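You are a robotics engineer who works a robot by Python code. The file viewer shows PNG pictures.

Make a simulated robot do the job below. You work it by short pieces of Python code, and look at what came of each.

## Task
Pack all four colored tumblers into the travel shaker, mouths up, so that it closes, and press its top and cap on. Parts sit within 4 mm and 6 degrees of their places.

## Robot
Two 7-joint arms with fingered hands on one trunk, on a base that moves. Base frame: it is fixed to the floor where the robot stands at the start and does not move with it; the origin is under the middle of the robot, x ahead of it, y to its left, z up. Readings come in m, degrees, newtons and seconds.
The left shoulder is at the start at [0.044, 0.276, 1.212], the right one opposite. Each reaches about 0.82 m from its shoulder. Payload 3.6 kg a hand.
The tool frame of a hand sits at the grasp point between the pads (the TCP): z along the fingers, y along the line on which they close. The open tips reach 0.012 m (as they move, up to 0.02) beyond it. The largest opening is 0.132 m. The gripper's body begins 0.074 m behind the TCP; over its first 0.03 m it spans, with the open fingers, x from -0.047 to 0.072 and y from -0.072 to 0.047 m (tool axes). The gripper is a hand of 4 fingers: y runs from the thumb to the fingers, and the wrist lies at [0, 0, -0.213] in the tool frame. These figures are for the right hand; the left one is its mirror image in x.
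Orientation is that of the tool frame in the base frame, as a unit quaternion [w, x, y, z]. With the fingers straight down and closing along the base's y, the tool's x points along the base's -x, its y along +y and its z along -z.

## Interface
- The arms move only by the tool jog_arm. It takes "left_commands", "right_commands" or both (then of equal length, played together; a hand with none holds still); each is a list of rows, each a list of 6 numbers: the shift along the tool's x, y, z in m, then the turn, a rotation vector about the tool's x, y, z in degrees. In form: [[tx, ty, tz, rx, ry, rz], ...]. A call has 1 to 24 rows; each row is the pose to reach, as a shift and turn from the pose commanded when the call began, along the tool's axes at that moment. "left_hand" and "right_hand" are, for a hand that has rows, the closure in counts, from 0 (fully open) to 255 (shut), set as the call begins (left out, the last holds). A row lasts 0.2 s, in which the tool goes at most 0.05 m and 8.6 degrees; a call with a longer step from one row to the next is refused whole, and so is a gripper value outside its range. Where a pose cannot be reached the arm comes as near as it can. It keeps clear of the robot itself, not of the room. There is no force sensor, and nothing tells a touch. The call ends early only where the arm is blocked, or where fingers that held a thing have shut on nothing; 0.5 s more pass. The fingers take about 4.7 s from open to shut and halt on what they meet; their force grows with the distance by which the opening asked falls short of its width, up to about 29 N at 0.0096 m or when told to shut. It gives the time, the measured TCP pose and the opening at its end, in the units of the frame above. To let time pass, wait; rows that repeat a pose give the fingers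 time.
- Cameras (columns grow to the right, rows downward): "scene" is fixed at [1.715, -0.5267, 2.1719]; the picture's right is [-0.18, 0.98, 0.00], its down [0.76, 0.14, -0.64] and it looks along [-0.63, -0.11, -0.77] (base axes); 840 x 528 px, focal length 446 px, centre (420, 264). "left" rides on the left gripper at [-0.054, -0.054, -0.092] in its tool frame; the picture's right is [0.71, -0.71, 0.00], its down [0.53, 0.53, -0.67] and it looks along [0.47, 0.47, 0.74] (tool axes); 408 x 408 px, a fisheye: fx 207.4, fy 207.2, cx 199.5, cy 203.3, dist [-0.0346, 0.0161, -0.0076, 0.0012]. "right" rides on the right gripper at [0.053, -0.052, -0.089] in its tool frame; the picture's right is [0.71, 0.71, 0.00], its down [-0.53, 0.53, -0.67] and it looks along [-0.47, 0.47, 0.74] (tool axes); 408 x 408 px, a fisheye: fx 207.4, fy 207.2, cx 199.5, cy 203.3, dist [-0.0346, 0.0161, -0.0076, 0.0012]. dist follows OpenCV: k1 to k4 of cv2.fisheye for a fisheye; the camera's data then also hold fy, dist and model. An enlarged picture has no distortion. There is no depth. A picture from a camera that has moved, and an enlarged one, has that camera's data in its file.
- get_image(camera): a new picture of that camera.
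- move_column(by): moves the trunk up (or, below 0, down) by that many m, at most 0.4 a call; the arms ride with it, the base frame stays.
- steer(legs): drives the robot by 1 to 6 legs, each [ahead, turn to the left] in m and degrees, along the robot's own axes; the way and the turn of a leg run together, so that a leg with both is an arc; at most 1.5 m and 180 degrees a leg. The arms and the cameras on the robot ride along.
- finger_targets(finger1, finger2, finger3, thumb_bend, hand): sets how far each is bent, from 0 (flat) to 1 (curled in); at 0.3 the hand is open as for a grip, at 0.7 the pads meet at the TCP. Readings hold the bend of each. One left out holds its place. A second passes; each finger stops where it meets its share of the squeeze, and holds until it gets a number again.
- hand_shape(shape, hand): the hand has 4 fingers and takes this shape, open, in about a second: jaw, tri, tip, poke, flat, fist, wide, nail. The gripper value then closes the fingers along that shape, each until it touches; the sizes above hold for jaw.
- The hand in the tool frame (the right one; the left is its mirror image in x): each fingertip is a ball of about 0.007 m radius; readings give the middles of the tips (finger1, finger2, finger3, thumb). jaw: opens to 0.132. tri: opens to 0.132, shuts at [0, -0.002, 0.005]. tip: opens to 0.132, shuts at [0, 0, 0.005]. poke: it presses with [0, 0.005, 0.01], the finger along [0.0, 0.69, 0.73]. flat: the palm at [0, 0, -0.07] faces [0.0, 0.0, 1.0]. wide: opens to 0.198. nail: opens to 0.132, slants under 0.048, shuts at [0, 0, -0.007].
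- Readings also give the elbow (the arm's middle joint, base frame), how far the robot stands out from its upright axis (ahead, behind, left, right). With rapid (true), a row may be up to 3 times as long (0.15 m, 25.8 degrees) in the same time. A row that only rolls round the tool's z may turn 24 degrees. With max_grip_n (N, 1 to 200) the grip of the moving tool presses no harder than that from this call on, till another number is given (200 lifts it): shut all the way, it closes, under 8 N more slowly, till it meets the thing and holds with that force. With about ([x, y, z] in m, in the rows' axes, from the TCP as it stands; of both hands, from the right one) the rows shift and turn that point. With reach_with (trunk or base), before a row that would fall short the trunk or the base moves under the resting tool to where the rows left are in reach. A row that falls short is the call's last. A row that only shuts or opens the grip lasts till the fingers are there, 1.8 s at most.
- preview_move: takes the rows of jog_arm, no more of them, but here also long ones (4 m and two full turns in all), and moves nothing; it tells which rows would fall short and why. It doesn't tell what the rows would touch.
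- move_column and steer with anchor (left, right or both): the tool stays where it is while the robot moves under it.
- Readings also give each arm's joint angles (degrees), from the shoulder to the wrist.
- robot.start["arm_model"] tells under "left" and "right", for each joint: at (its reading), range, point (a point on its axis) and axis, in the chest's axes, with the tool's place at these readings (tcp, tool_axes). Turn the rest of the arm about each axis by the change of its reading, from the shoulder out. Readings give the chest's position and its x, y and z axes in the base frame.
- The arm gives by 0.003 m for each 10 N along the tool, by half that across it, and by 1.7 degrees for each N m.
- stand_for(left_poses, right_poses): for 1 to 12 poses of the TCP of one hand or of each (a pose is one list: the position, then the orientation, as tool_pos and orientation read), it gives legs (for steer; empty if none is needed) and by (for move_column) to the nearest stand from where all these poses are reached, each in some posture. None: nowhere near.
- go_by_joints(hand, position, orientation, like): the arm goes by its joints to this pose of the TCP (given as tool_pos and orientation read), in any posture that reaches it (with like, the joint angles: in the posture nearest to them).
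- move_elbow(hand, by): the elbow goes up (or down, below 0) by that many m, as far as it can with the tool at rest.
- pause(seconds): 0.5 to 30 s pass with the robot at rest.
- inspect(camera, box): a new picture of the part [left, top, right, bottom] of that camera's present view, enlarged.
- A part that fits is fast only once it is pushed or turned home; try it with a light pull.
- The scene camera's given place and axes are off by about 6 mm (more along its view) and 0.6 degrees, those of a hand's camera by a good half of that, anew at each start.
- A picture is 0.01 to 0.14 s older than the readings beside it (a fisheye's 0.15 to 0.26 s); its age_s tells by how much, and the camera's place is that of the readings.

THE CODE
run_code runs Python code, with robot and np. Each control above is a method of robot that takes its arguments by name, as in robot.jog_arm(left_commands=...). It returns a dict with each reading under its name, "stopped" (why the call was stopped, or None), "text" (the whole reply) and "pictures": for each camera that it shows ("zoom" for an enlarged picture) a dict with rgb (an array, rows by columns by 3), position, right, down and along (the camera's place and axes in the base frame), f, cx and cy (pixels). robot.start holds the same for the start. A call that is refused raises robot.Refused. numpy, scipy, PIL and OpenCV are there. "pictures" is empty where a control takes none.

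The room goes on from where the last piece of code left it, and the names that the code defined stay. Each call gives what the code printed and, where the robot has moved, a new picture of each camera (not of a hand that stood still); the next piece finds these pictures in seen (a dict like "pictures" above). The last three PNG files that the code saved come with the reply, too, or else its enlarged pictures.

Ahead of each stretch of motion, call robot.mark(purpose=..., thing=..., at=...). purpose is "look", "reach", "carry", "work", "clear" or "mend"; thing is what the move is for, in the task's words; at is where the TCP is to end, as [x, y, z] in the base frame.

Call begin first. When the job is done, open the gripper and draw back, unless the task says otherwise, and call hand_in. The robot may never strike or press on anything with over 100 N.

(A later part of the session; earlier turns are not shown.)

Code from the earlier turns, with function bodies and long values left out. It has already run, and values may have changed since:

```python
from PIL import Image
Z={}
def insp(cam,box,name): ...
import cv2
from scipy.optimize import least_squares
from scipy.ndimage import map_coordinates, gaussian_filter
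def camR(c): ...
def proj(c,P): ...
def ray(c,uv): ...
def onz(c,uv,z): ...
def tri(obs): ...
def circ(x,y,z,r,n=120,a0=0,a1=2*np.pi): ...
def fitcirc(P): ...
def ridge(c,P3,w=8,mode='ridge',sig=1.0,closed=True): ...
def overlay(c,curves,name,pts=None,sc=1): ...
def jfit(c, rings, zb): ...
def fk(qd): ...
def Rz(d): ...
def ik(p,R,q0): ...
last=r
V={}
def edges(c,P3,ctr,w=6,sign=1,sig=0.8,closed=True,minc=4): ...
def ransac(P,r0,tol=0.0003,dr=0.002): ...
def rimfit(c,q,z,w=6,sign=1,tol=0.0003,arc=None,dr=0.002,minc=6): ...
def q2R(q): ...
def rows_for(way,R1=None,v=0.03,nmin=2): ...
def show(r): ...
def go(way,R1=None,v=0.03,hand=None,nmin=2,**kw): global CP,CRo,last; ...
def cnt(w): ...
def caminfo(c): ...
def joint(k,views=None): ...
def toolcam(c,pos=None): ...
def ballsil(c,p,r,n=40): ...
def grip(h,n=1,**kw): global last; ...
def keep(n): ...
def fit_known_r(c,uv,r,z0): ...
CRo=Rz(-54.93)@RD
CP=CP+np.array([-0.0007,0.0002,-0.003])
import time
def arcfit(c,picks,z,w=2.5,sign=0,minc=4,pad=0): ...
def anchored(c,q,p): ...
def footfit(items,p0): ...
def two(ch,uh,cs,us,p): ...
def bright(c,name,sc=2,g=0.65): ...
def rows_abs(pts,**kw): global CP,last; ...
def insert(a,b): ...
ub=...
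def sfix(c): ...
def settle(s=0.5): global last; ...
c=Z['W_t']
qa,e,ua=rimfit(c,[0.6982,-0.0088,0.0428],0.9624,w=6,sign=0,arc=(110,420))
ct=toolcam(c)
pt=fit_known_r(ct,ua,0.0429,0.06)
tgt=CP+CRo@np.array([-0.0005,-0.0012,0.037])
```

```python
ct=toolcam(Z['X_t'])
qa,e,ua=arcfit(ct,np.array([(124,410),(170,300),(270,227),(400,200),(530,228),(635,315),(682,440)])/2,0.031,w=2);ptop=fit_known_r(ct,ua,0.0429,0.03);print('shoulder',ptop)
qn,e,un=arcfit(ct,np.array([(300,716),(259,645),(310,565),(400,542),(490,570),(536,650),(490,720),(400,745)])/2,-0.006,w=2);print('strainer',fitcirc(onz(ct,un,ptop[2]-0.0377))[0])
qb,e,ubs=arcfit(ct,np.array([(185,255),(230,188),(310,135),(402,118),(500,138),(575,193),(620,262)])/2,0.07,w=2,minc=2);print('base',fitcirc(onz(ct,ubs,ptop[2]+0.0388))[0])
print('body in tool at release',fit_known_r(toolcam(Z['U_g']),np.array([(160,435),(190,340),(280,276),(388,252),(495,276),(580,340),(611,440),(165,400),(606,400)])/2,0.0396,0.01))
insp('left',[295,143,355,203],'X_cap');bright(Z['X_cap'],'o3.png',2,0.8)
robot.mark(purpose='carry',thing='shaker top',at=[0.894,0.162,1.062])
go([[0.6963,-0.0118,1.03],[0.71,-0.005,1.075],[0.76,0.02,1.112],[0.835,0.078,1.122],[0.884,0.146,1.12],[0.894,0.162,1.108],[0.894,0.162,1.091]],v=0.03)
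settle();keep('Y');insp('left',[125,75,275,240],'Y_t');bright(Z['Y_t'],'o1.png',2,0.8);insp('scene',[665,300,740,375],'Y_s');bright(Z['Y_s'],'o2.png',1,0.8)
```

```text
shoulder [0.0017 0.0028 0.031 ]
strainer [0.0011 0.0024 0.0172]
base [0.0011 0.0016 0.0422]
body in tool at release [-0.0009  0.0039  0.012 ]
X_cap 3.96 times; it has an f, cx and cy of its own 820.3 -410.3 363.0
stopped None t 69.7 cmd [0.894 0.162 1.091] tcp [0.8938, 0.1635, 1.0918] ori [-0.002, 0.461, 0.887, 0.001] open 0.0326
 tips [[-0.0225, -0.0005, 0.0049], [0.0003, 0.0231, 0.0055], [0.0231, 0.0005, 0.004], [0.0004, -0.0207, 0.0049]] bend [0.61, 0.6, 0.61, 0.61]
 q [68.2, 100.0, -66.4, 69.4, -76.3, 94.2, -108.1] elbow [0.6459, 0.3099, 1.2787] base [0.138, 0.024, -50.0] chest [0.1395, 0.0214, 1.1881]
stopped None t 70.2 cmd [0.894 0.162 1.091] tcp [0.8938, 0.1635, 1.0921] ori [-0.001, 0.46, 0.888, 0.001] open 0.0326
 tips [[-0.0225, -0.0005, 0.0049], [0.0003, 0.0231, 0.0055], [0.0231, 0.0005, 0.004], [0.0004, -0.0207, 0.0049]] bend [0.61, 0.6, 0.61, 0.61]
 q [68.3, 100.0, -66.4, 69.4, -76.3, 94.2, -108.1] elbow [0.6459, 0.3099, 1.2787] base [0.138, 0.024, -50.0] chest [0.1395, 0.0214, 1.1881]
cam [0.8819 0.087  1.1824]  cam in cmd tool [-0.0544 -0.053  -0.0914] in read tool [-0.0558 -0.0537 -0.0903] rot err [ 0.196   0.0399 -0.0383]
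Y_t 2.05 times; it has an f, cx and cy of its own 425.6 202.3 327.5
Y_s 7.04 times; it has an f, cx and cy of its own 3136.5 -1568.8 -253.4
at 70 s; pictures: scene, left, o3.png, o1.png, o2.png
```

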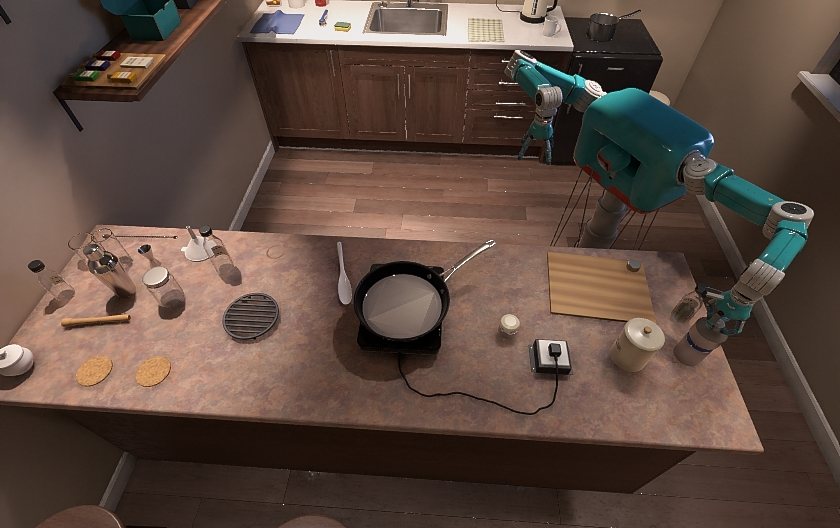

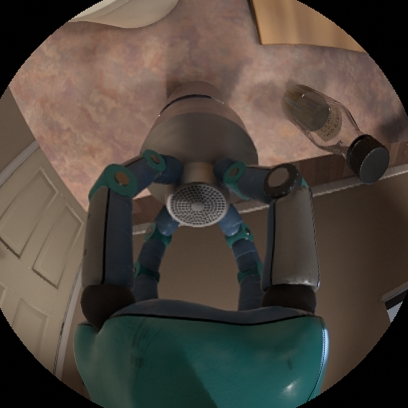

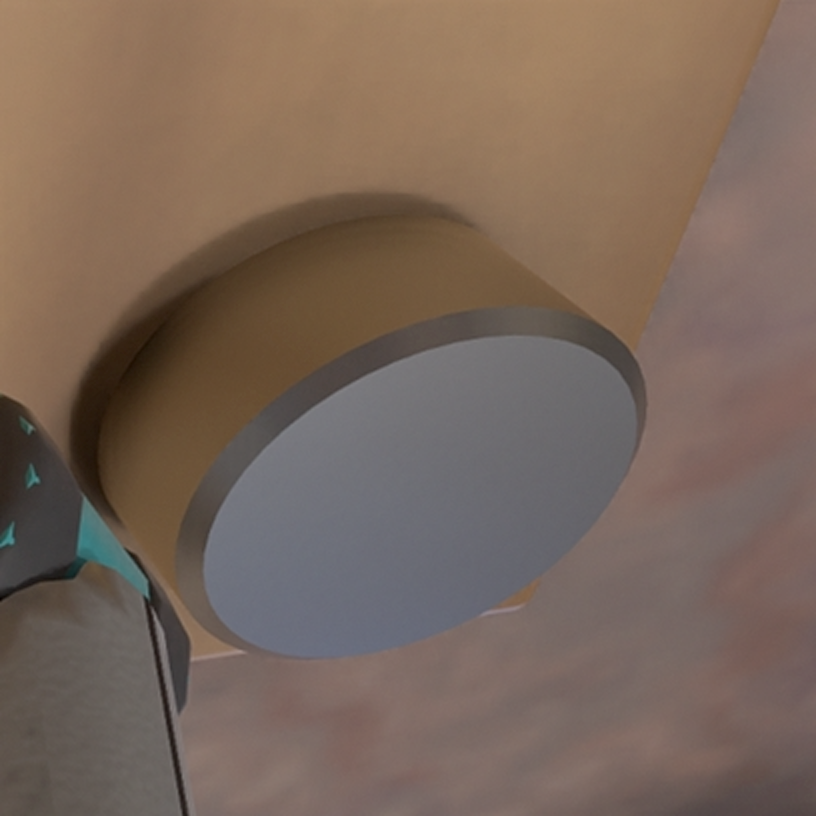

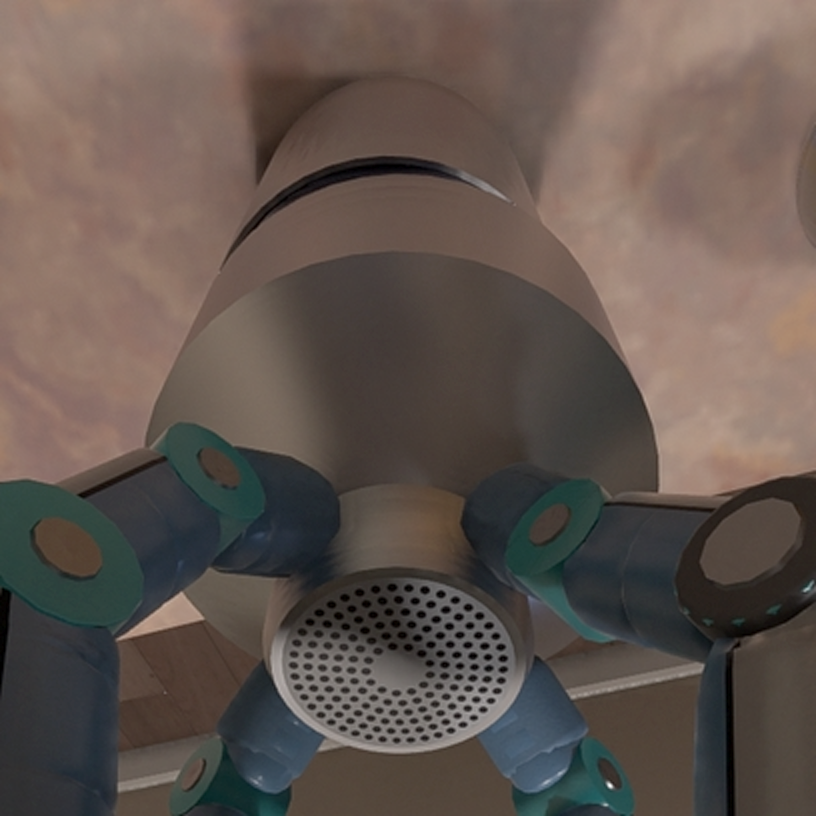

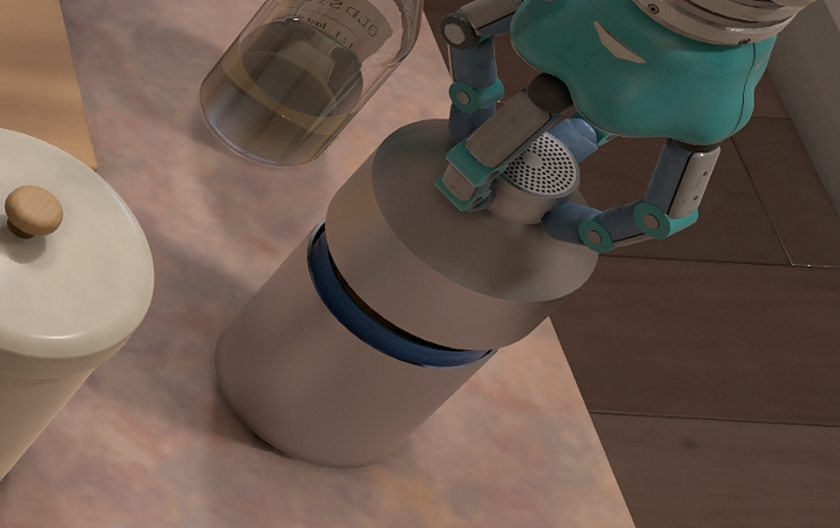

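```python
insp('left',[145,75,250,140],'Y_b');c=Z['Y_b']
def cv(a,b,pp): return proj(Z[b],Z[a]['position']+ray(Z[a],pp))
z=0.9995
qh,e,u1=arcfit(c,cv('Y_t','Y_b',np.array([(222,265),(250,222),(310,175),(390,156),(450,166),(510,199)])/2),z,w=2);print('body outer',qh,e,len(u1))
b1,e,w1=arcfit(c,cv('Y_t','Y_b',np.array([(235,252),(270,215),(330,183),(395,173),(440,176)])/2),1.021,w=2,sign=-1);print('skirt',b1,e,len(w1))
b2,e,w2=arcfit(Z['Y_s'],[(326,225),(335,262),(375,308),(425,339),(480,350),(505,346)],1.021,w=2,sign=-1);print('skirt scene',b2,e,len(w2))
def fixr(c,uv,z,r):
    P=onz(c,uv,z);q,_=fitcirc(P);return least_squares(lambda p:1000*(np.hypot(P[:,0]-p[0],P[:,1]-p[1])-r),q[:2]).x
ph=fixr(c,u1,z,0.0396);print(ph)
p=np.r_[ph,z];qs=fitcirc(onz(Z['b2'],ub,z))[0]
d=two(c,w1,anchored(Z['Y_s'],qs,p),w2,p)
for zz in (1.020,1.022): print(zz,fixr(c,w1,zz,0.0427)-ph,fixr(anchored(Z['Y_s'],qs,p),w2,zz,0.0431)-ph)
qa,e,ua=arcfit(Z['Y_t'],np.array([(148,440),(190,342),(280,277),(400,251),(520,277),(615,355),(659,475)])/2,1.06,w=2,minc=2);print('shoulder',fit_known_r(Z['Y_t'],ua,0.0429,1.06)-p)
print('shoulder scene',fitcirc(onz(anchored(Z['Y_s'],qs,p),[(425,120),(372,175),(400,238),(460,286),(530,302),(575,290),(598,258)],z+d[2]+0.0388))[0]-np.r_[ph,0])
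overlay(c,[],'o1.png',np.vstack([u1,w1])[::2]-.5,sc=2)
```

```text
Y_b 3.23 times; it has an f, cx and cy of its own 669.1 212.0 559.5
body outer [0.8978 0.1632 0.04  ] 3.4124848259372426e-05 116
skirt [0.8957 0.1645 0.0426] 3.239987134107461e-05 120
skirt scene [0.9045 0.1783 0.043 ] 7.161080552389384e-05 112
[0.8978 0.1628]
gap 0.0195 hand [-0.002   0.0026] 0.0431 scene [-0.0021  0.0023] 0.043
1.02 [-0.002  0.002] [-0.0014  0.0018]
1.022 [-0.0023  0.0016] [-0.0001  0.0006]
shoulder [-0.0018  0.0025  0.0607]
shoulder scene [-0.0032  0.0037  0.0432]
at 70 s; pictures: o1.png
```

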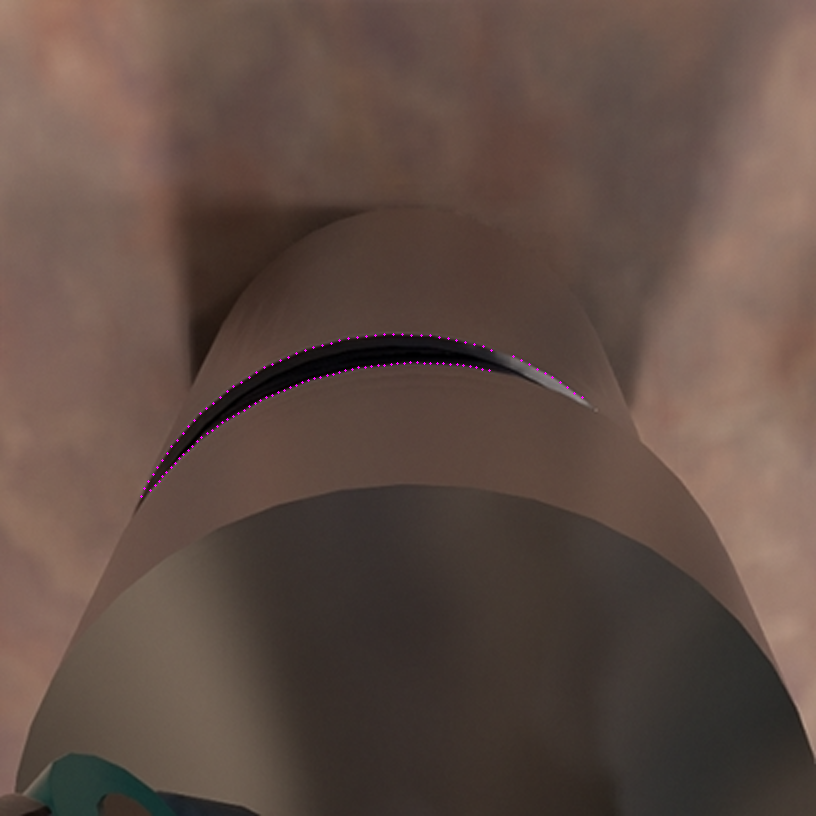

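```python
go([CP+[0.002,-0.0021,-0.007],CP+[0.002,-0.0021,-0.0165]],v=0.008)
settle();keep('Z');insp('left',[125,75,275,240],'Z_t');insp('scene',[665,300,740,375],'Z_s')
cs=anchored(Z['Z_s'],qs,p)
b2,e,w3=rimfit(cs,[p[0],p[1],0.043],p[2]+0.0035,w=4,sign=0,arc=(-125,35),minc=3);print(b2-np.r_[p[:2],0],e,len(w3))
print('tcp change',np.array(V['Z']['r']['left_tool_pos'])-V['Y']['r']['left_tool_pos'],V['Z']['full']['position']-V['Y']['full']['position'])
def fkw(r):
    a,b,_=fk(r['left_joint angles']);return np.array(r['chest axes']).T@a+r['chest position']
print(fkw(V['Z']['r'])-fkw(V['Y']['r']))
bright(Z['Z_t'],'o1.png',2,0.8);overlay(cs,[],'o2.png',w3[::3]-.5)
```

```text
stopped None t 71.3 cmd [0.896  0.1599 1.0745] tcp [0.8961, 0.1601, 1.0751] ori [-0.001, 0.46, 0.888, 0.001] open 0.0327
 tips [[-0.0225, -0.0005, 0.0049], [0.0003, 0.0231, 0.0055], [0.0231, 0.0005, 0.004], [0.0004, -0.0207, 0.0049]] bend [0.61, 0.6, 0.61, 0.61]
 q [66.5, 99.5, -66.9, 69.9, -75.8, 91.7, -107.8] elbow [0.647, 0.3116, 1.2736] base [0.138, 0.024, -50.0] chest [0.1395, 0.0214, 1.1882]
stopped None t 71.8 cmd [0.896  0.1599 1.0745] tcp [0.8966, 0.1603, 1.075] ori [-0.001, 0.46, 0.888, 0.001] open 0.033
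 tips [[-0.0225, -0.0005, 0.0049], [0.0003, 0.0231, 0.0055], [0.0231, 0.0005, 0.004], [0.0005, -0.0207, 0.0042]] bend [0.61, 0.6, 0.61, 0.61]
 q [66.5, 99.5, -66.9, 69.7, -75.9, 91.7, -107.9] elbow [0.647, 0.3116, 1.2736] base [0.138, 0.024, -50.0] chest [0.1395, 0.0215, 1.1881]
cam [0.8845 0.0859 1.1664]  cam in cmd tool [-0.054  -0.0519 -0.0919] in read tool [-0.0539 -0.0527 -0.0914] rot err [0.1332 0.0366 0.0828]
Z_t 2.05 times; it has an f, cx and cy of its own 425.6 202.3 327.5
Z_s 7.04 times; it has an f, cx and cy of its own 3136.5 -1568.8 -253.4
[-0.0002  0.0002  0.0433] 5.798075900036864e-05 103
tcp change [ 0.0028 -0.0032 -0.0171] [ 0.0026 -0.0011 -0.016 ]
[ 0.0024 -0.002  -0.0157]
at 72 s; pictures: scene, left, o1.png, o2.png
```

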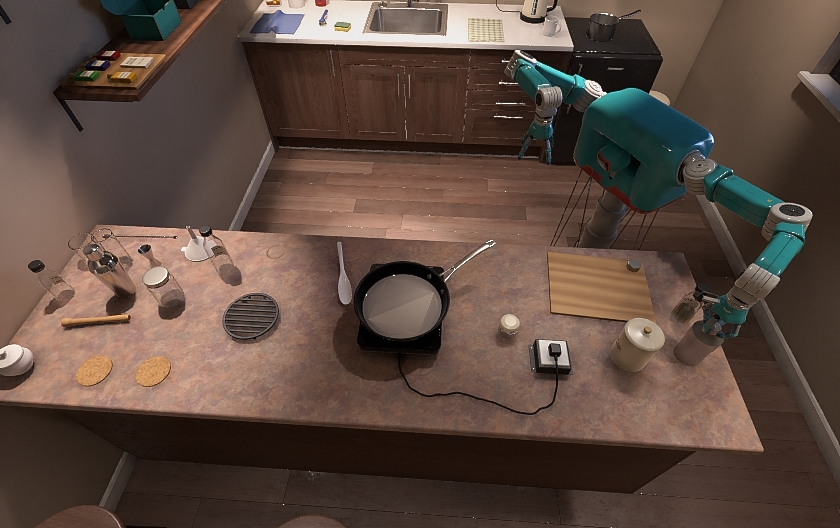

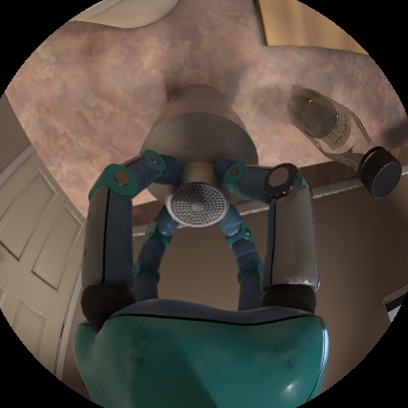

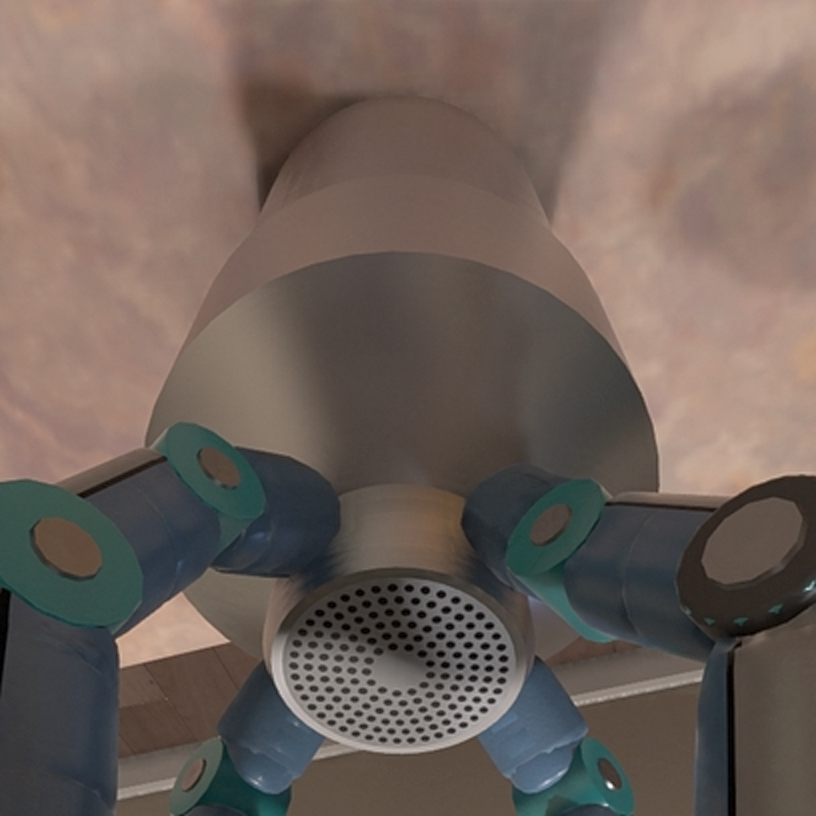

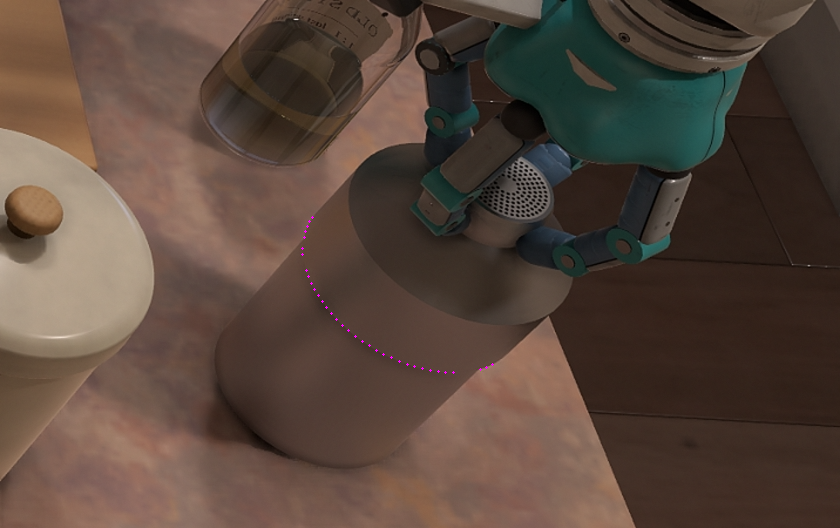

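```python
PB=p.copy();QS=qs.copy()
def ecc_shift(ca,cb,box):
    a=cv2.cvtColor(np.ascontiguousarray(ca['rgb']),cv2.COLOR_RGB2GRAY);b=cv2.cvtColor(np.ascontiguousarray(cb['rgb']),cv2.COLOR_RGB2GRAY)
    x0,y0,x1,y1=box;m=cv2.matchTemplate(b,a[y0:y1,x0:x1],cv2.TM_CCOEFF_NORMED);_,s,_,l=cv2.minMaxLoc(m);return l[0]-x0,l[1]-y0,s
def ringz(c,r,z0,z1,arc,ctr=None):
    ctr=PB if ctr is None else ctr
    im=gaussian_filter(c['rgb'].astype(float),(0.8,0.8,0));zs=np.arange(z0,z1,0.0002);S=[]
    for z in zs:
        a=proj(c,circ(ctr[0],ctr[1],z,r-0.0007,100,*np.radians(arc)))-.5;b=proj(c,circ(ctr[0],ctr[1],z,r+0.0007,100,*np.radians(arc)))-.5
        d=sum(np.abs(map_coordinates(im[...,k],a.T[::-1],order=1)-map_coordinates(im[...,k],b.T[::-1],order=1)) for k in range(3));S.append(np.minimum(d,25).mean())
    return zs[np.argmax(S)]
def topstate(n):
    insp('scene',[665,300,740,375],n);cs=anchored(Z[n],QS,PB)
    z=ringz(cs,0.0432,1.012,1.05,(-150,60));q,e,u=rimfit(cs,[PB[0],PB[1],0.0432],z,w=3,sign=0,arc=(-150,60),minc=2)
    print('shoulder z',round(z,4),'offset',q-np.r_[PB[:2],0],len(u),'fk',fkw(last),'fk-cmd',fkw(last)-CP);return cs,u
topstate('Z_s')
robot.mark(purpose='work',thing='shaker top',at=[0.896,0.16,1.059])
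go([CP+[0,0,-0.0155]],v=0.004)
settle();keep('AA');cs,u=topstate('AA_s');overlay(cs,[],'o2.png',u[::4]-.5);insp('left',[125,75,275,240],'AA_t');bright(Z['AA_t'],'o1.png',2,0.8)
```

```text
Z_s 7.04 times; it has an f, cx and cy of its own 3136.5 -1568.8 -253.4
shoulder z 1.0434 offset [0.0001 0.0003 0.0432] 114 fk [0.8954 0.1619 1.0766] fk-cmd [-0.0006  0.002   0.0021]
stopped None t 73.5 cmd [0.896  0.1599 1.059 ] tcp [0.8952, 0.1614, 1.0616] ori [-0.001, 0.46, 0.888, 0.001] open 0.0327
 tips [[-0.0222, -0.0001, 0.0038], [0.0003, 0.0231, 0.0055], [0.0231, 0.0005, 0.004], [0.0005, -0.0207, 0.0042]] bend [0.61, 0.6, 0.61, 0.61]
 q [64.7, 99.4, -67.4, 70.5, -75.3, 89.4, -107.8] elbow [0.6483, 0.3122, 1.2705] base [0.138, 0.024, -50.0] chest [0.139, 0.0214, 1.1882]
stopped None t 74.0 cmd [0.896  0.1599 1.059 ] tcp [0.8953, 0.1615, 1.0615] ori [-0.001, 0.46, 0.888, 0.001] open 0.0328
 tips [[-0.0222, -0.0001, 0.0038], [0.0003, 0.0231, 0.0055], [0.0231, 0.0005, 0.004], [0.0005, -0.0207, 0.0042]] bend [0.61, 0.6, 0.61, 0.61]
 q [64.7, 99.4, -67.4, 70.5, -75.3, 89.4, -107.8] elbow [0.6483, 0.3122, 1.2705] base [0.138, 0.024, -50.0] chest [0.1391, 0.0214, 1.1882]
cam [0.8849 0.0853 1.1534]  cam in cmd tool [-0.0547 -0.0519 -0.0944] in read tool [-0.0564 -0.0523 -0.0919] rot err [ 0.191  -0.1162  0.0005]
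AA_s 7.04 times; it has an f, cx and cy of its own 3136.5 -1568.8 -253.4
shoulder z 1.0302 offset [0.0001 0.0002 0.0432] 111 fk [0.8948 0.1613 1.0623] fk-cmd [-0.0012  0.0014  0.0033]
AA_t 2.05 times; it has an f, cx and cy of its own 425.6 202.3 327.5
at 74 s; pictures: scene, left, o2.png, o1.png
```

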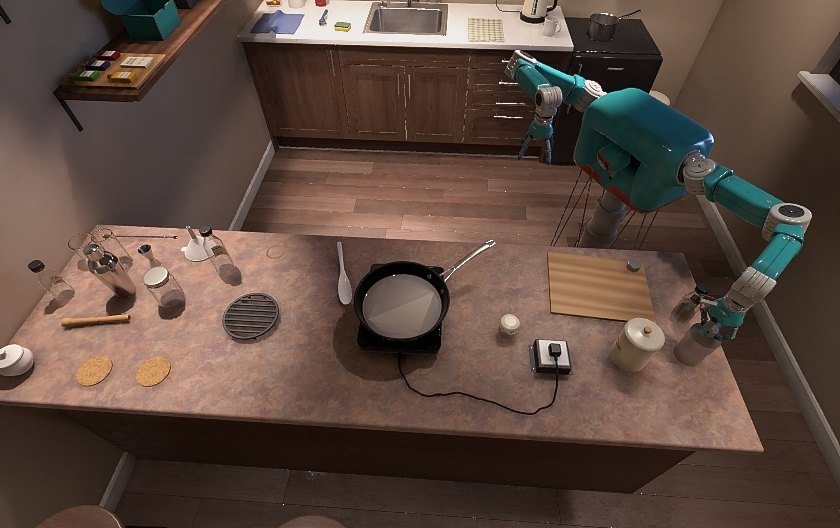

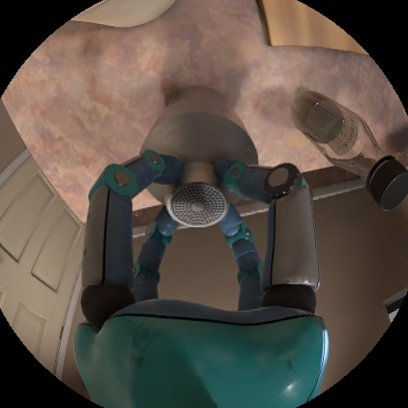

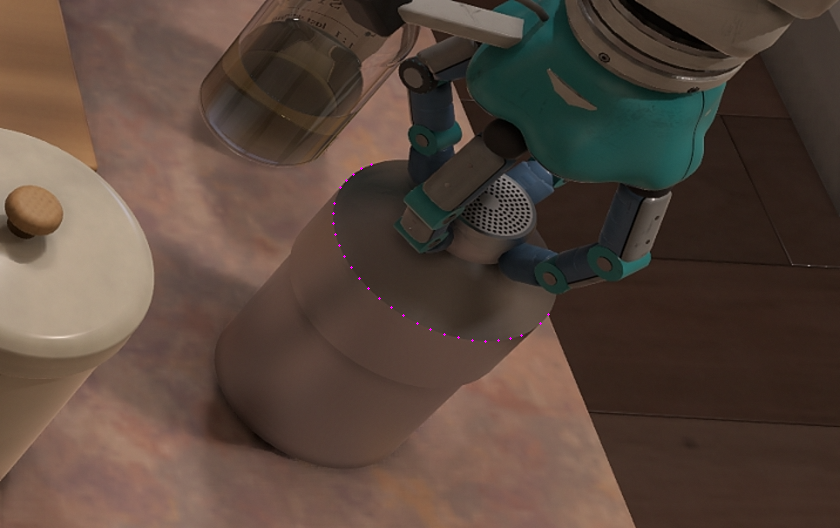

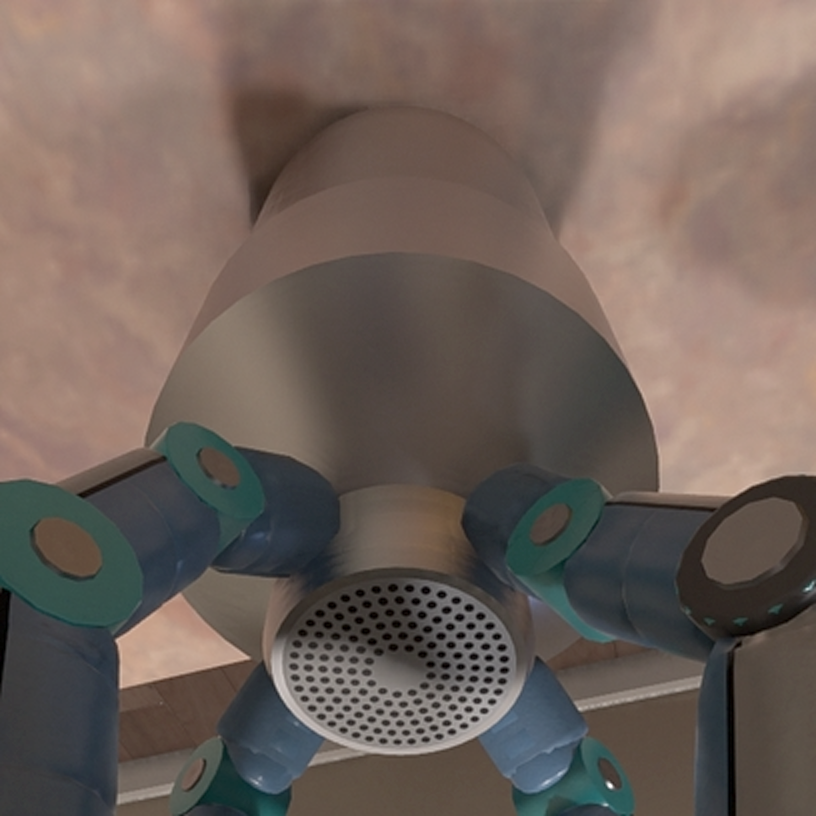

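```python
go([CP+[0,0,-0.008]],v=0.003)
settle();keep('AB');cs,u=topstate('AB_s');overlay(cs,[],'o2.png',u[::4]-.5);insp('left',[125,75,275,240],'AB_t');bright(Z['AB_t'],'o1.png',2,0.8)
```

```text
stopped None t 75.3 cmd [0.896  0.1599 1.051 ] tcp [0.8967, 0.161, 1.0595] ori [0.003, 0.459, 0.888, 0.0] open 0.0345
 tips [[-0.0222, -0.0001, 0.0038], [-0.0002, 0.0231, 0.0042], [0.0231, 0.0005, 0.004], [0.0005, -0.0207, 0.0042]] bend [0.62, 0.6, 0.61, 0.6]
 q [64.3, 99.4, -67.4, 70.6, -75.3, 88.7, -107.7] elbow [0.6495, 0.3123, 1.2703] base [0.138, 0.024, -50.0] chest [0.14, 0.0215, 1.1899]
stopped None t 75.8 cmd [0.896  0.1599 1.051 ] tcp [0.8967, 0.161, 1.0595] ori [0.003, 0.459, 0.888, 0.0] open 0.0345
 tips [[-0.0222, -0.0001, 0.0038], [-0.0002, 0.0231, 0.0042], [0.0231, 0.0005, 0.004], [0.0005, -0.0207, 0.0042]] bend [0.62, 0.6, 0.61, 0.6]
 q [64.3, 99.4, -67.4, 70.6, -75.3, 88.7, -107.7] elbow [0.6495, 0.3123, 1.2703] base [0.138, 0.024, -50.0] chest [0.14, 0.0216, 1.1899]
cam [0.883  0.0845 1.1506]  cam in cmd tool [-0.0542 -0.054  -0.0996] in read tool [-0.0547 -0.0552 -0.0911] rot err [ 0.0284 -0.3047  0.1676]
AB_s 7.04 times; it has an f, cx and cy of its own 3136.5 -1568.8 -253.4
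shoulder z 1.0288 offset [-0.0001 -0.0002  0.0432] 111 fk [0.897  0.1614 1.0623] fk-cmd [0.001  0.0015 0.0113]
AB_t 2.05 times; it has an f, cx and cy of its own 425.6 202.3 327.5
at 76 s; pictures: scene, o2.png, o1.png
```

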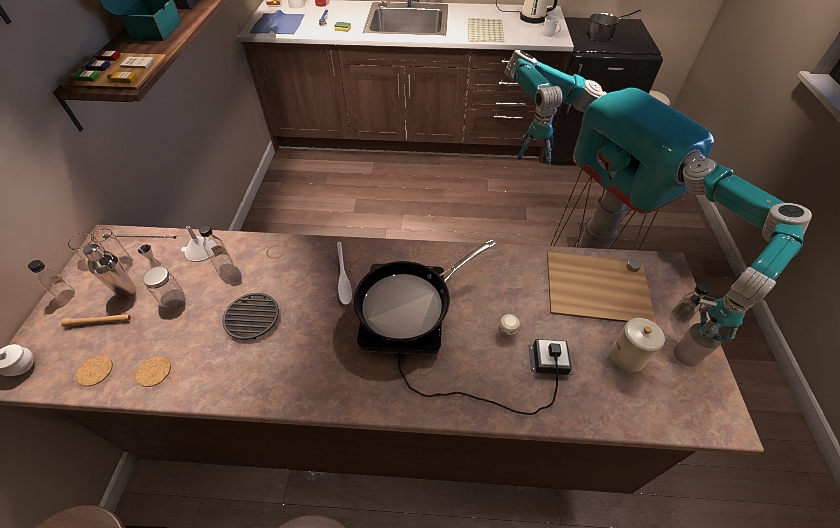

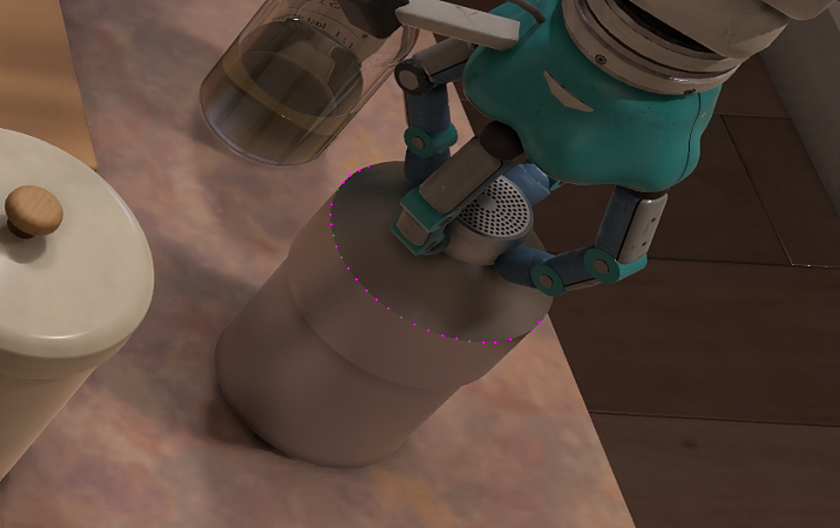

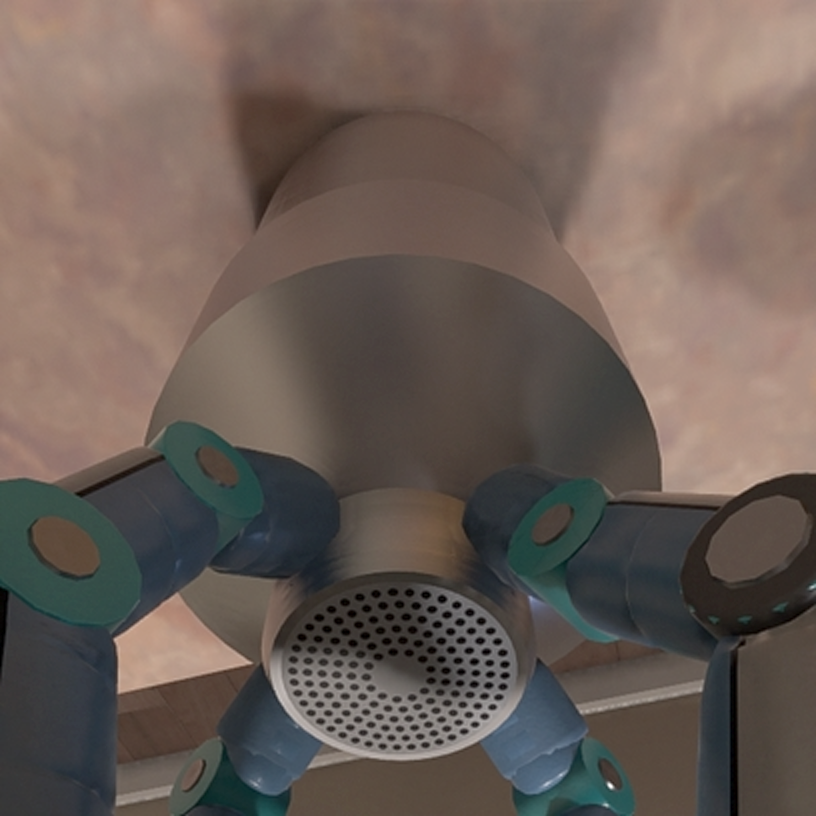

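```python
robot.mark(purpose='work',thing='shaker top',at=[0.896,0.16,1.066])
go([CP+[0,0,0.0145]],v=0.004)
settle();keep('AC');cs,u=topstate('AC_s')
print(ecc_shift(Z['AB_s'],Z['AC_s'],(205,330,400,480)),ecc_shift(Z['AB_s'],Z['AC_s'],(440,170,540,270)))
a=np.hstack([Z[n]['rgb'][120:500,180:600] for n in ('AB_s','AC_s')]);Image.fromarray((255*(a/255.)**0.7).astype('uint8')).resize((1680,760),Image.BICUBIC).save('o1.png')
```

```text
stopped None t 77.3 cmd [0.896  0.1599 1.0655] tcp [0.8968, 0.1603, 1.0621] ori [-0.002, 0.46, 0.888, 0.001] open 0.0341
 tips [[-0.0222, -0.0001, 0.0038], [-0.0002, 0.0231, 0.0042], [0.0231, 0.0005, 0.004], [0.0005, -0.0207, 0.0042]] bend [0.62, 0.6, 0.61, 0.6]
 q [64.9, 99.4, -67.0, 70.4, -75.5, 90.1, -107.6] elbow [0.648, 0.3113, 1.27] base [0.138, 0.024, -50.0] chest [0.1415, 0.0208, 1.1903]
stopped None t 77.9 cmd [0.896  0.1599 1.0655] tcp [0.897, 0.1603, 1.0623] ori [-0.002, 0.46, 0.888, 0.001] open 0.034
 tips [[-0.0222, -0.0001, 0.0038], [-0.0002, 0.0231, 0.0042], [0.0231, 0.0005, 0.004], [0.0005, -0.0207, 0.0042]] bend [0.61, 0.6, 0.61, 0.6]
 q [64.9, 99.4, -67.0, 70.4, -75.5, 90.1, -107.6] elbow [0.648, 0.3113, 1.27] base [0.138, 0.024, -50.0] chest [0.1416, 0.021, 1.1903]
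cam [0.8842 0.0835 1.154 ]  cam in cmd tool [-0.0557 -0.0536 -0.0885] in read tool [-0.0555 -0.0546 -0.0917] rot err [ 0.0357  0.0566 -0.0984]
AC_s 7.04 times; it has an f, cx and cy of its own 3136.5 -1568.8 -253.4
shoulder z 1.0302 offset [-0.0002  0.      0.0433] 111 fk [0.8966 0.1609 1.0666] fk-cmd [0.0006 0.001  0.0011]
(-2, 0, 0.9558846354484558) (2, -2, 0.9124780893325806)
at 78 s; pictures: scene, left, o1.png
```

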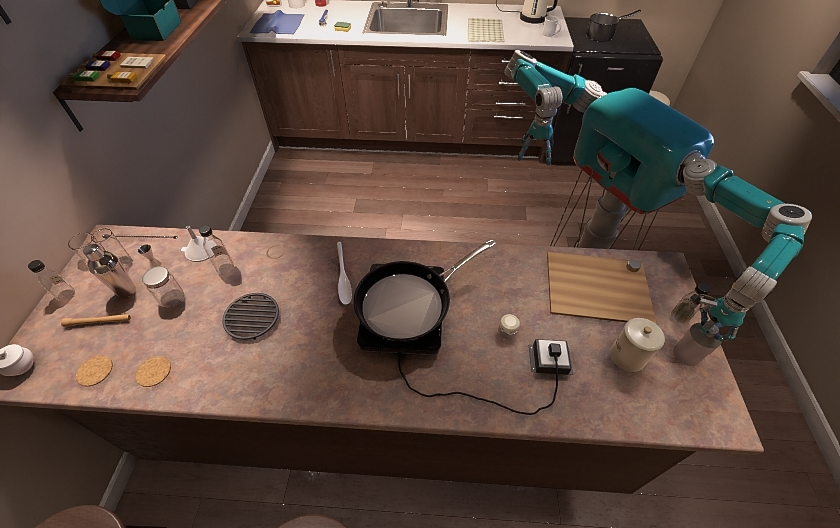

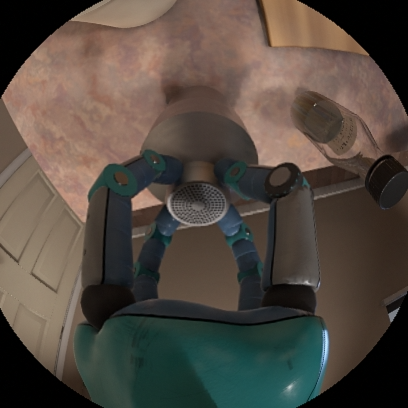

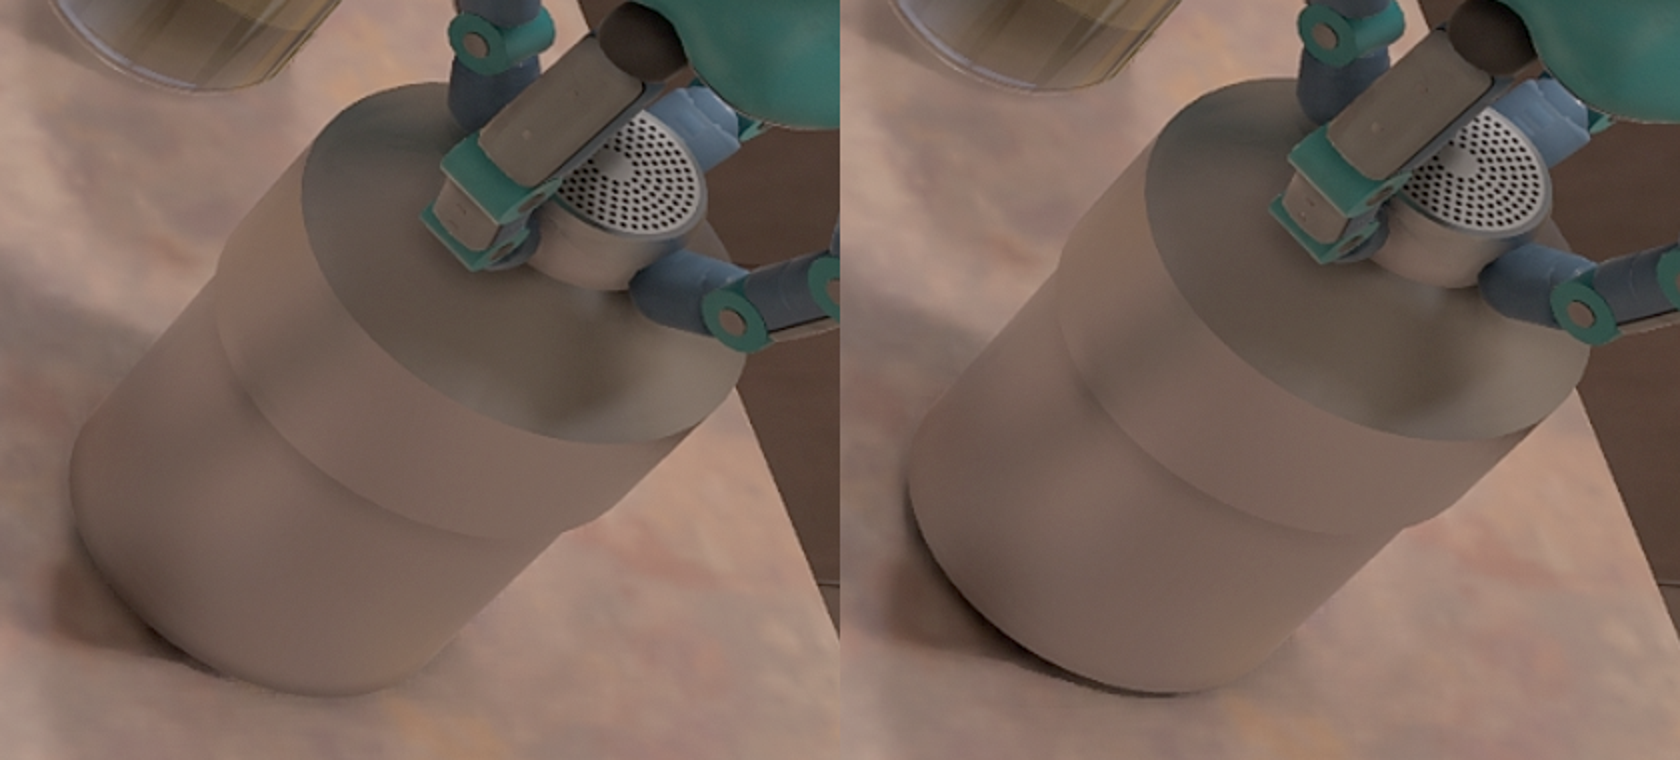

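```python
go([CP+[0,0,0.004]],v=0.003)
keep('AD');cs,u=topstate('AD_s')
for n in ('AB_s','AC_s','AD_s'): print(n,ringz(anchored(Z[n],QS,PB),0.0397,0.90,0.925,(-100,0)))
a=np.hstack([Z[n]['rgb'][120:500,180:600] for n in ('AB_s','AD_s')]);Image.fromarray((255*(a/255.)**0.7).astype('uint8')).resize((1680,760),Image.BICUBIC).save('o1.png')
```

```text
stopped None t 78.8 cmd [0.896  0.1599 1.0695] tcp [0.8966, 0.1596, 1.0663] ori [-0.002, 0.46, 0.888, 0.001] open 0.0337
 tips [[-0.0222, -0.0001, 0.0038], [-0.0002, 0.0231, 0.0042], [0.0231, 0.0005, 0.004], [0.0005, -0.0207, 0.0042]] bend [0.61, 0.6, 0.61, 0.6]
 q [65.2, 99.5, -66.8, 70.3, -75.6, 90.6, -107.7] elbow [0.6505, 0.3103, 1.2741] base [0.138, 0.024, -50.0] chest [0.1416, 0.021, 1.1903]
cam [0.8848 0.0859 1.1576]  cam in cmd tool [-0.0541 -0.0517 -0.0881] in read tool [-0.0535 -0.052  -0.0913] rot err [0.1162 0.1009 0.0205]
AD_s 7.04 times; it has an f, cx and cy of its own 3136.5 -1568.8 -253.4
shoulder z 1.0338 offset [-0.      0.0001  0.0433] 112 fk [0.8964 0.1613 1.07  ] fk-cmd [0.0004 0.0014 0.0005]
AB_s 0.9065999999999993
AC_s 0.9101999999999989
AD_s 0.9127999999999986
at 79 s; pictures: scene, left, o1.png
```

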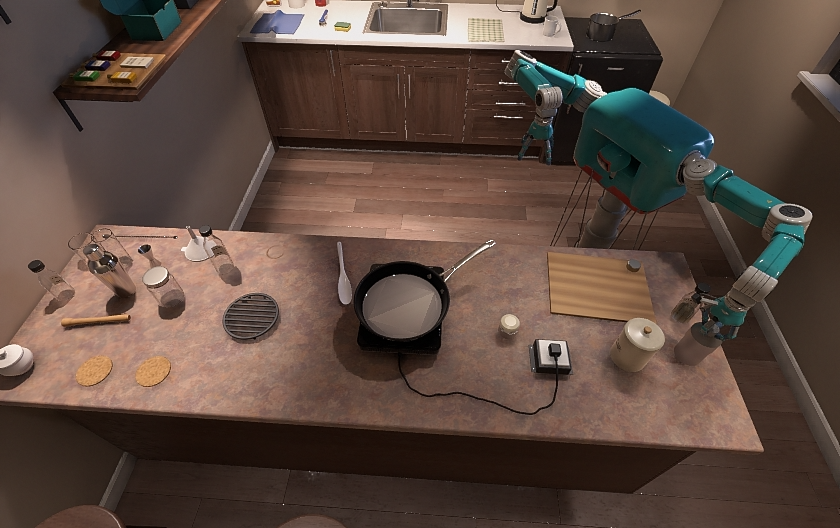

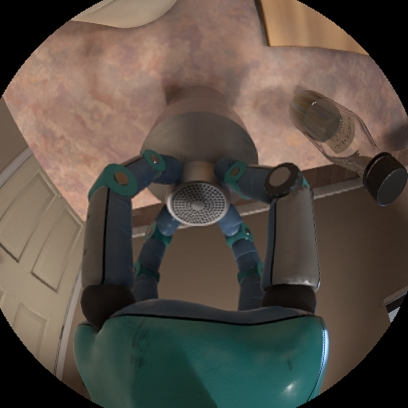

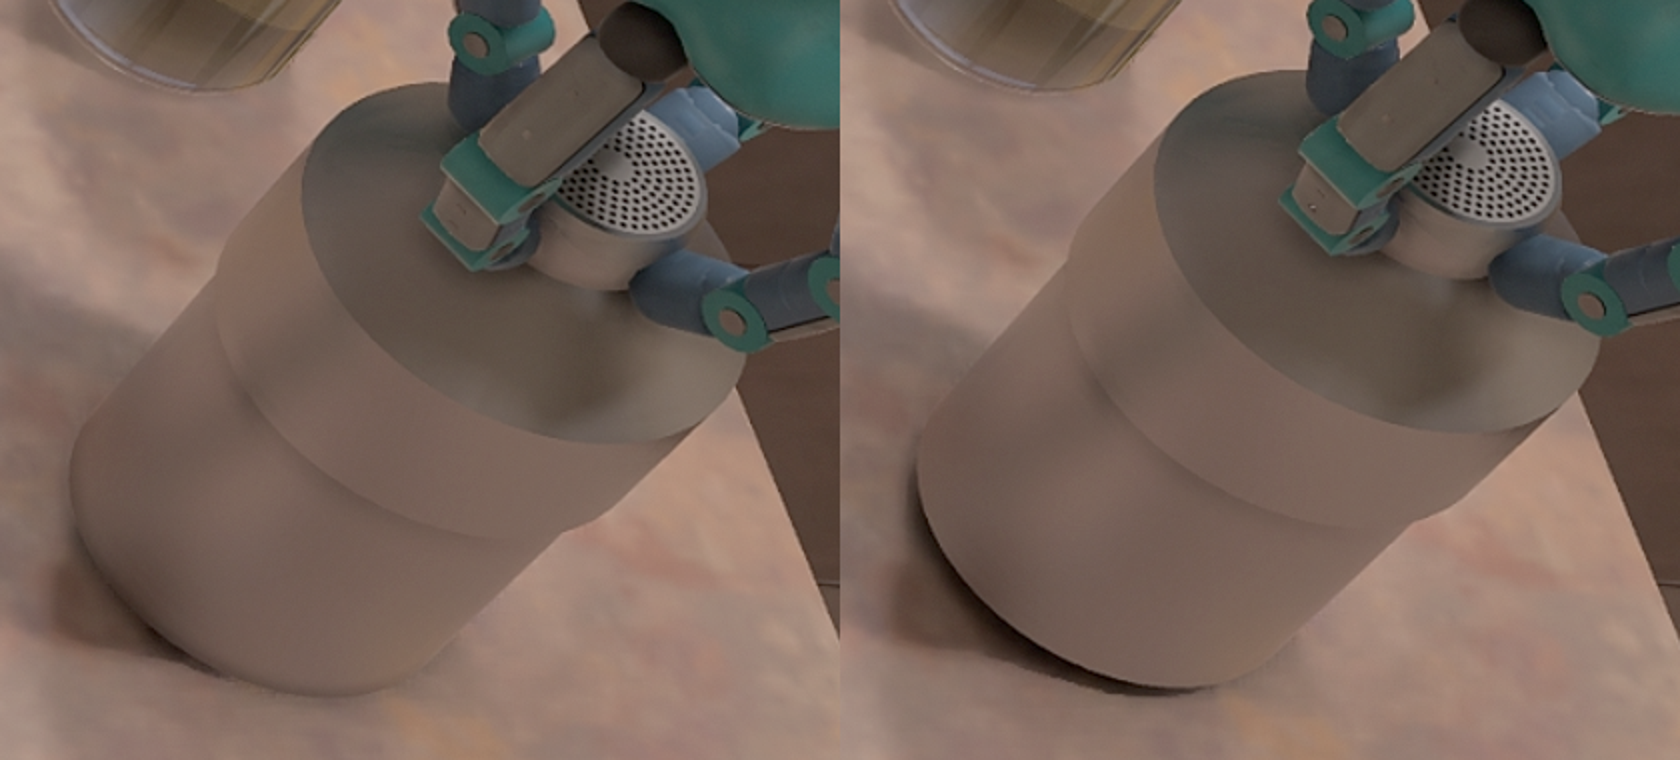

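```python
go([CP+[0,0,-0.0095]],v=0.003)
robot.mark(purpose='clear',thing='shaker top',at=CP.tolist())
grip(cnt(0.064))
TOPC=CP.copy()
keep('AE');cs,u=topstate('AE_s');insp('left',[125,75,275,240],'AE_t');bright(Z['AE_t'],'o1.png',2,0.8)
items=[]
for cn,pp in [('X_cap',np.array([(280,655),(204,565),(270,440),(390,362),(525,335),(610,362),(637,425)])/2),('O_cap',np.array([(470,580),(340,614),(250,595),(206,522),(270,420),(420,372),(510,391)])/2),('top_s',[(409,80),(448,53),(500,71),(524,108),(483,137),(435,119)])]:
    c=Z[cn] if cn!='top_s' else sfix(Z[cn]);q,e,u=arcfit(c,pp,0.947,w=2);print(cn,q,e,len(u));items.append((c,u))
xc,e=footfit(items,[0.578,0.03,0.947,0.02]);print(xc,e)
c=Z['X_cap'];q0=fitcirc(onz(c,items[0][1],xc[2]))[0];print(q0)
for z in (0.944,0.945,0.946,0.947): print('edge',z,fitcirc(onz(c,np.array([(200,620),(175,555),(250,422),(380,339),(520,306),(610,333),(646,410)])/2,z))[0])
for z in (0.922,0.924,0.926): print('base',z,fitcirc(onz(c,np.array([(99,460),(125,375),(200,290),(300,236),(400,214),(460,223)])/2,z))[0])
way=[[0.896,0.16,1.09],[0.875,0.14,1.115],[0.80,0.085,1.118],[0.68,0.04,1.075],[0.595,0.028,1.015],[0.5755,0.027,0.975],[0.5755,0.027,0.94]]
rows,_,_=rows_for(way,v=0.036);print(len(rows))
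print(robot.preview_move(left_commands=rows)['text'])
```

```text
stopped None t 80.4 cmd [0.896  0.1599 1.06  ] tcp [0.8967, 0.1597, 1.061] ori [0.0, 0.46, 0.888, 0.0] open 0.0337
 tips [[-0.0222, -0.0001, 0.0038], [-0.0002, 0.0231, 0.0042], [0.0231, 0.0005, 0.004], [0.0005, -0.0207, 0.0042]] bend [0.61, 0.6, 0.61, 0.6]
 q [64.3, 99.4, -66.9, 70.6, -75.4, 89.3, -107.7] elbow [0.6524, 0.3112, 1.2725] base [0.138, 0.024, -50.0] chest [0.141, 0.0219, 1.1905]
stopped None t 82.0 cmd [0.896  0.1599 1.06  ] tcp [0.896, 0.1603, 1.0606] ori [-0.001, 0.46, 0.888, 0.001] open 0.0645
 tips [[-0.039, -0.0004, 0.005], [-0.0007, 0.0384, 0.0043], [0.0371, -0.0004, 0.005], [-0.0001, -0.0376, 0.0055]] bend [0.5, 0.51, 0.51, 0.5]
 q [64.3, 99.4, -67.0, 70.6, -75.4, 89.5, -107.7] elbow [0.6524, 0.3112, 1.2725] base [0.138, 0.024, -50.0] chest [0.1406, 0.0222, 1.1905]
cam [0.8836 0.0852 1.1516]  cam in cmd tool [-0.054  -0.0531 -0.0916] in read tool [-0.0543 -0.0533 -0.091 ] rot err [0.1592 0.1268 0.0479]
AE_s 7.04 times; it has an f, cx and cy of its own 3136.5 -1568.8 -253.4
shoulder z 1.0262 offset [-0.0007 -0.0004  0.0433] 113 fk [0.8957 0.1625 1.0639] fk-cmd [-0.0003  0.0026  0.0039]
AE_t 2.05 times; it has an f, cx and cy of its own 425.6 202.3 327.5
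X_cap [0.5773 0.0288 0.0195] 2.555453533046627e-05 120
O_cap [0.5773 0.0256 0.0197] 3.33453410134299e-05 117
top_s [0.5766 0.0314 0.02  ] 5.910337502907162e-05 98
[0.5734 0.0322 0.9421 0.0204] 2.1659627119040312
[0.5735 0.0329 0.0202]
edge 0.944 [0.5764 0.0296 0.0215]
edge 0.945 [0.5772 0.0288 0.0213]
edge 0.946 [0.578  0.028  0.0212]
edge 0.947 [0.5787 0.0272 0.021 ]
base 0.922 [0.5746 0.0315 0.022 ]
base 0.924 [0.576  0.03   0.0217]
base 0.926 [0.5773 0.0286 0.0214]
18
every row is in reach
left fingertips at the last pose, as now bent (base frame): [[0.599, -0.005, 0.936], [0.608, 0.05, 0.936], [0.554, 0.058, 0.936], [0.545, 0.005, 0.936]]
at 82 s; pictures: scene, left, o1.png
```

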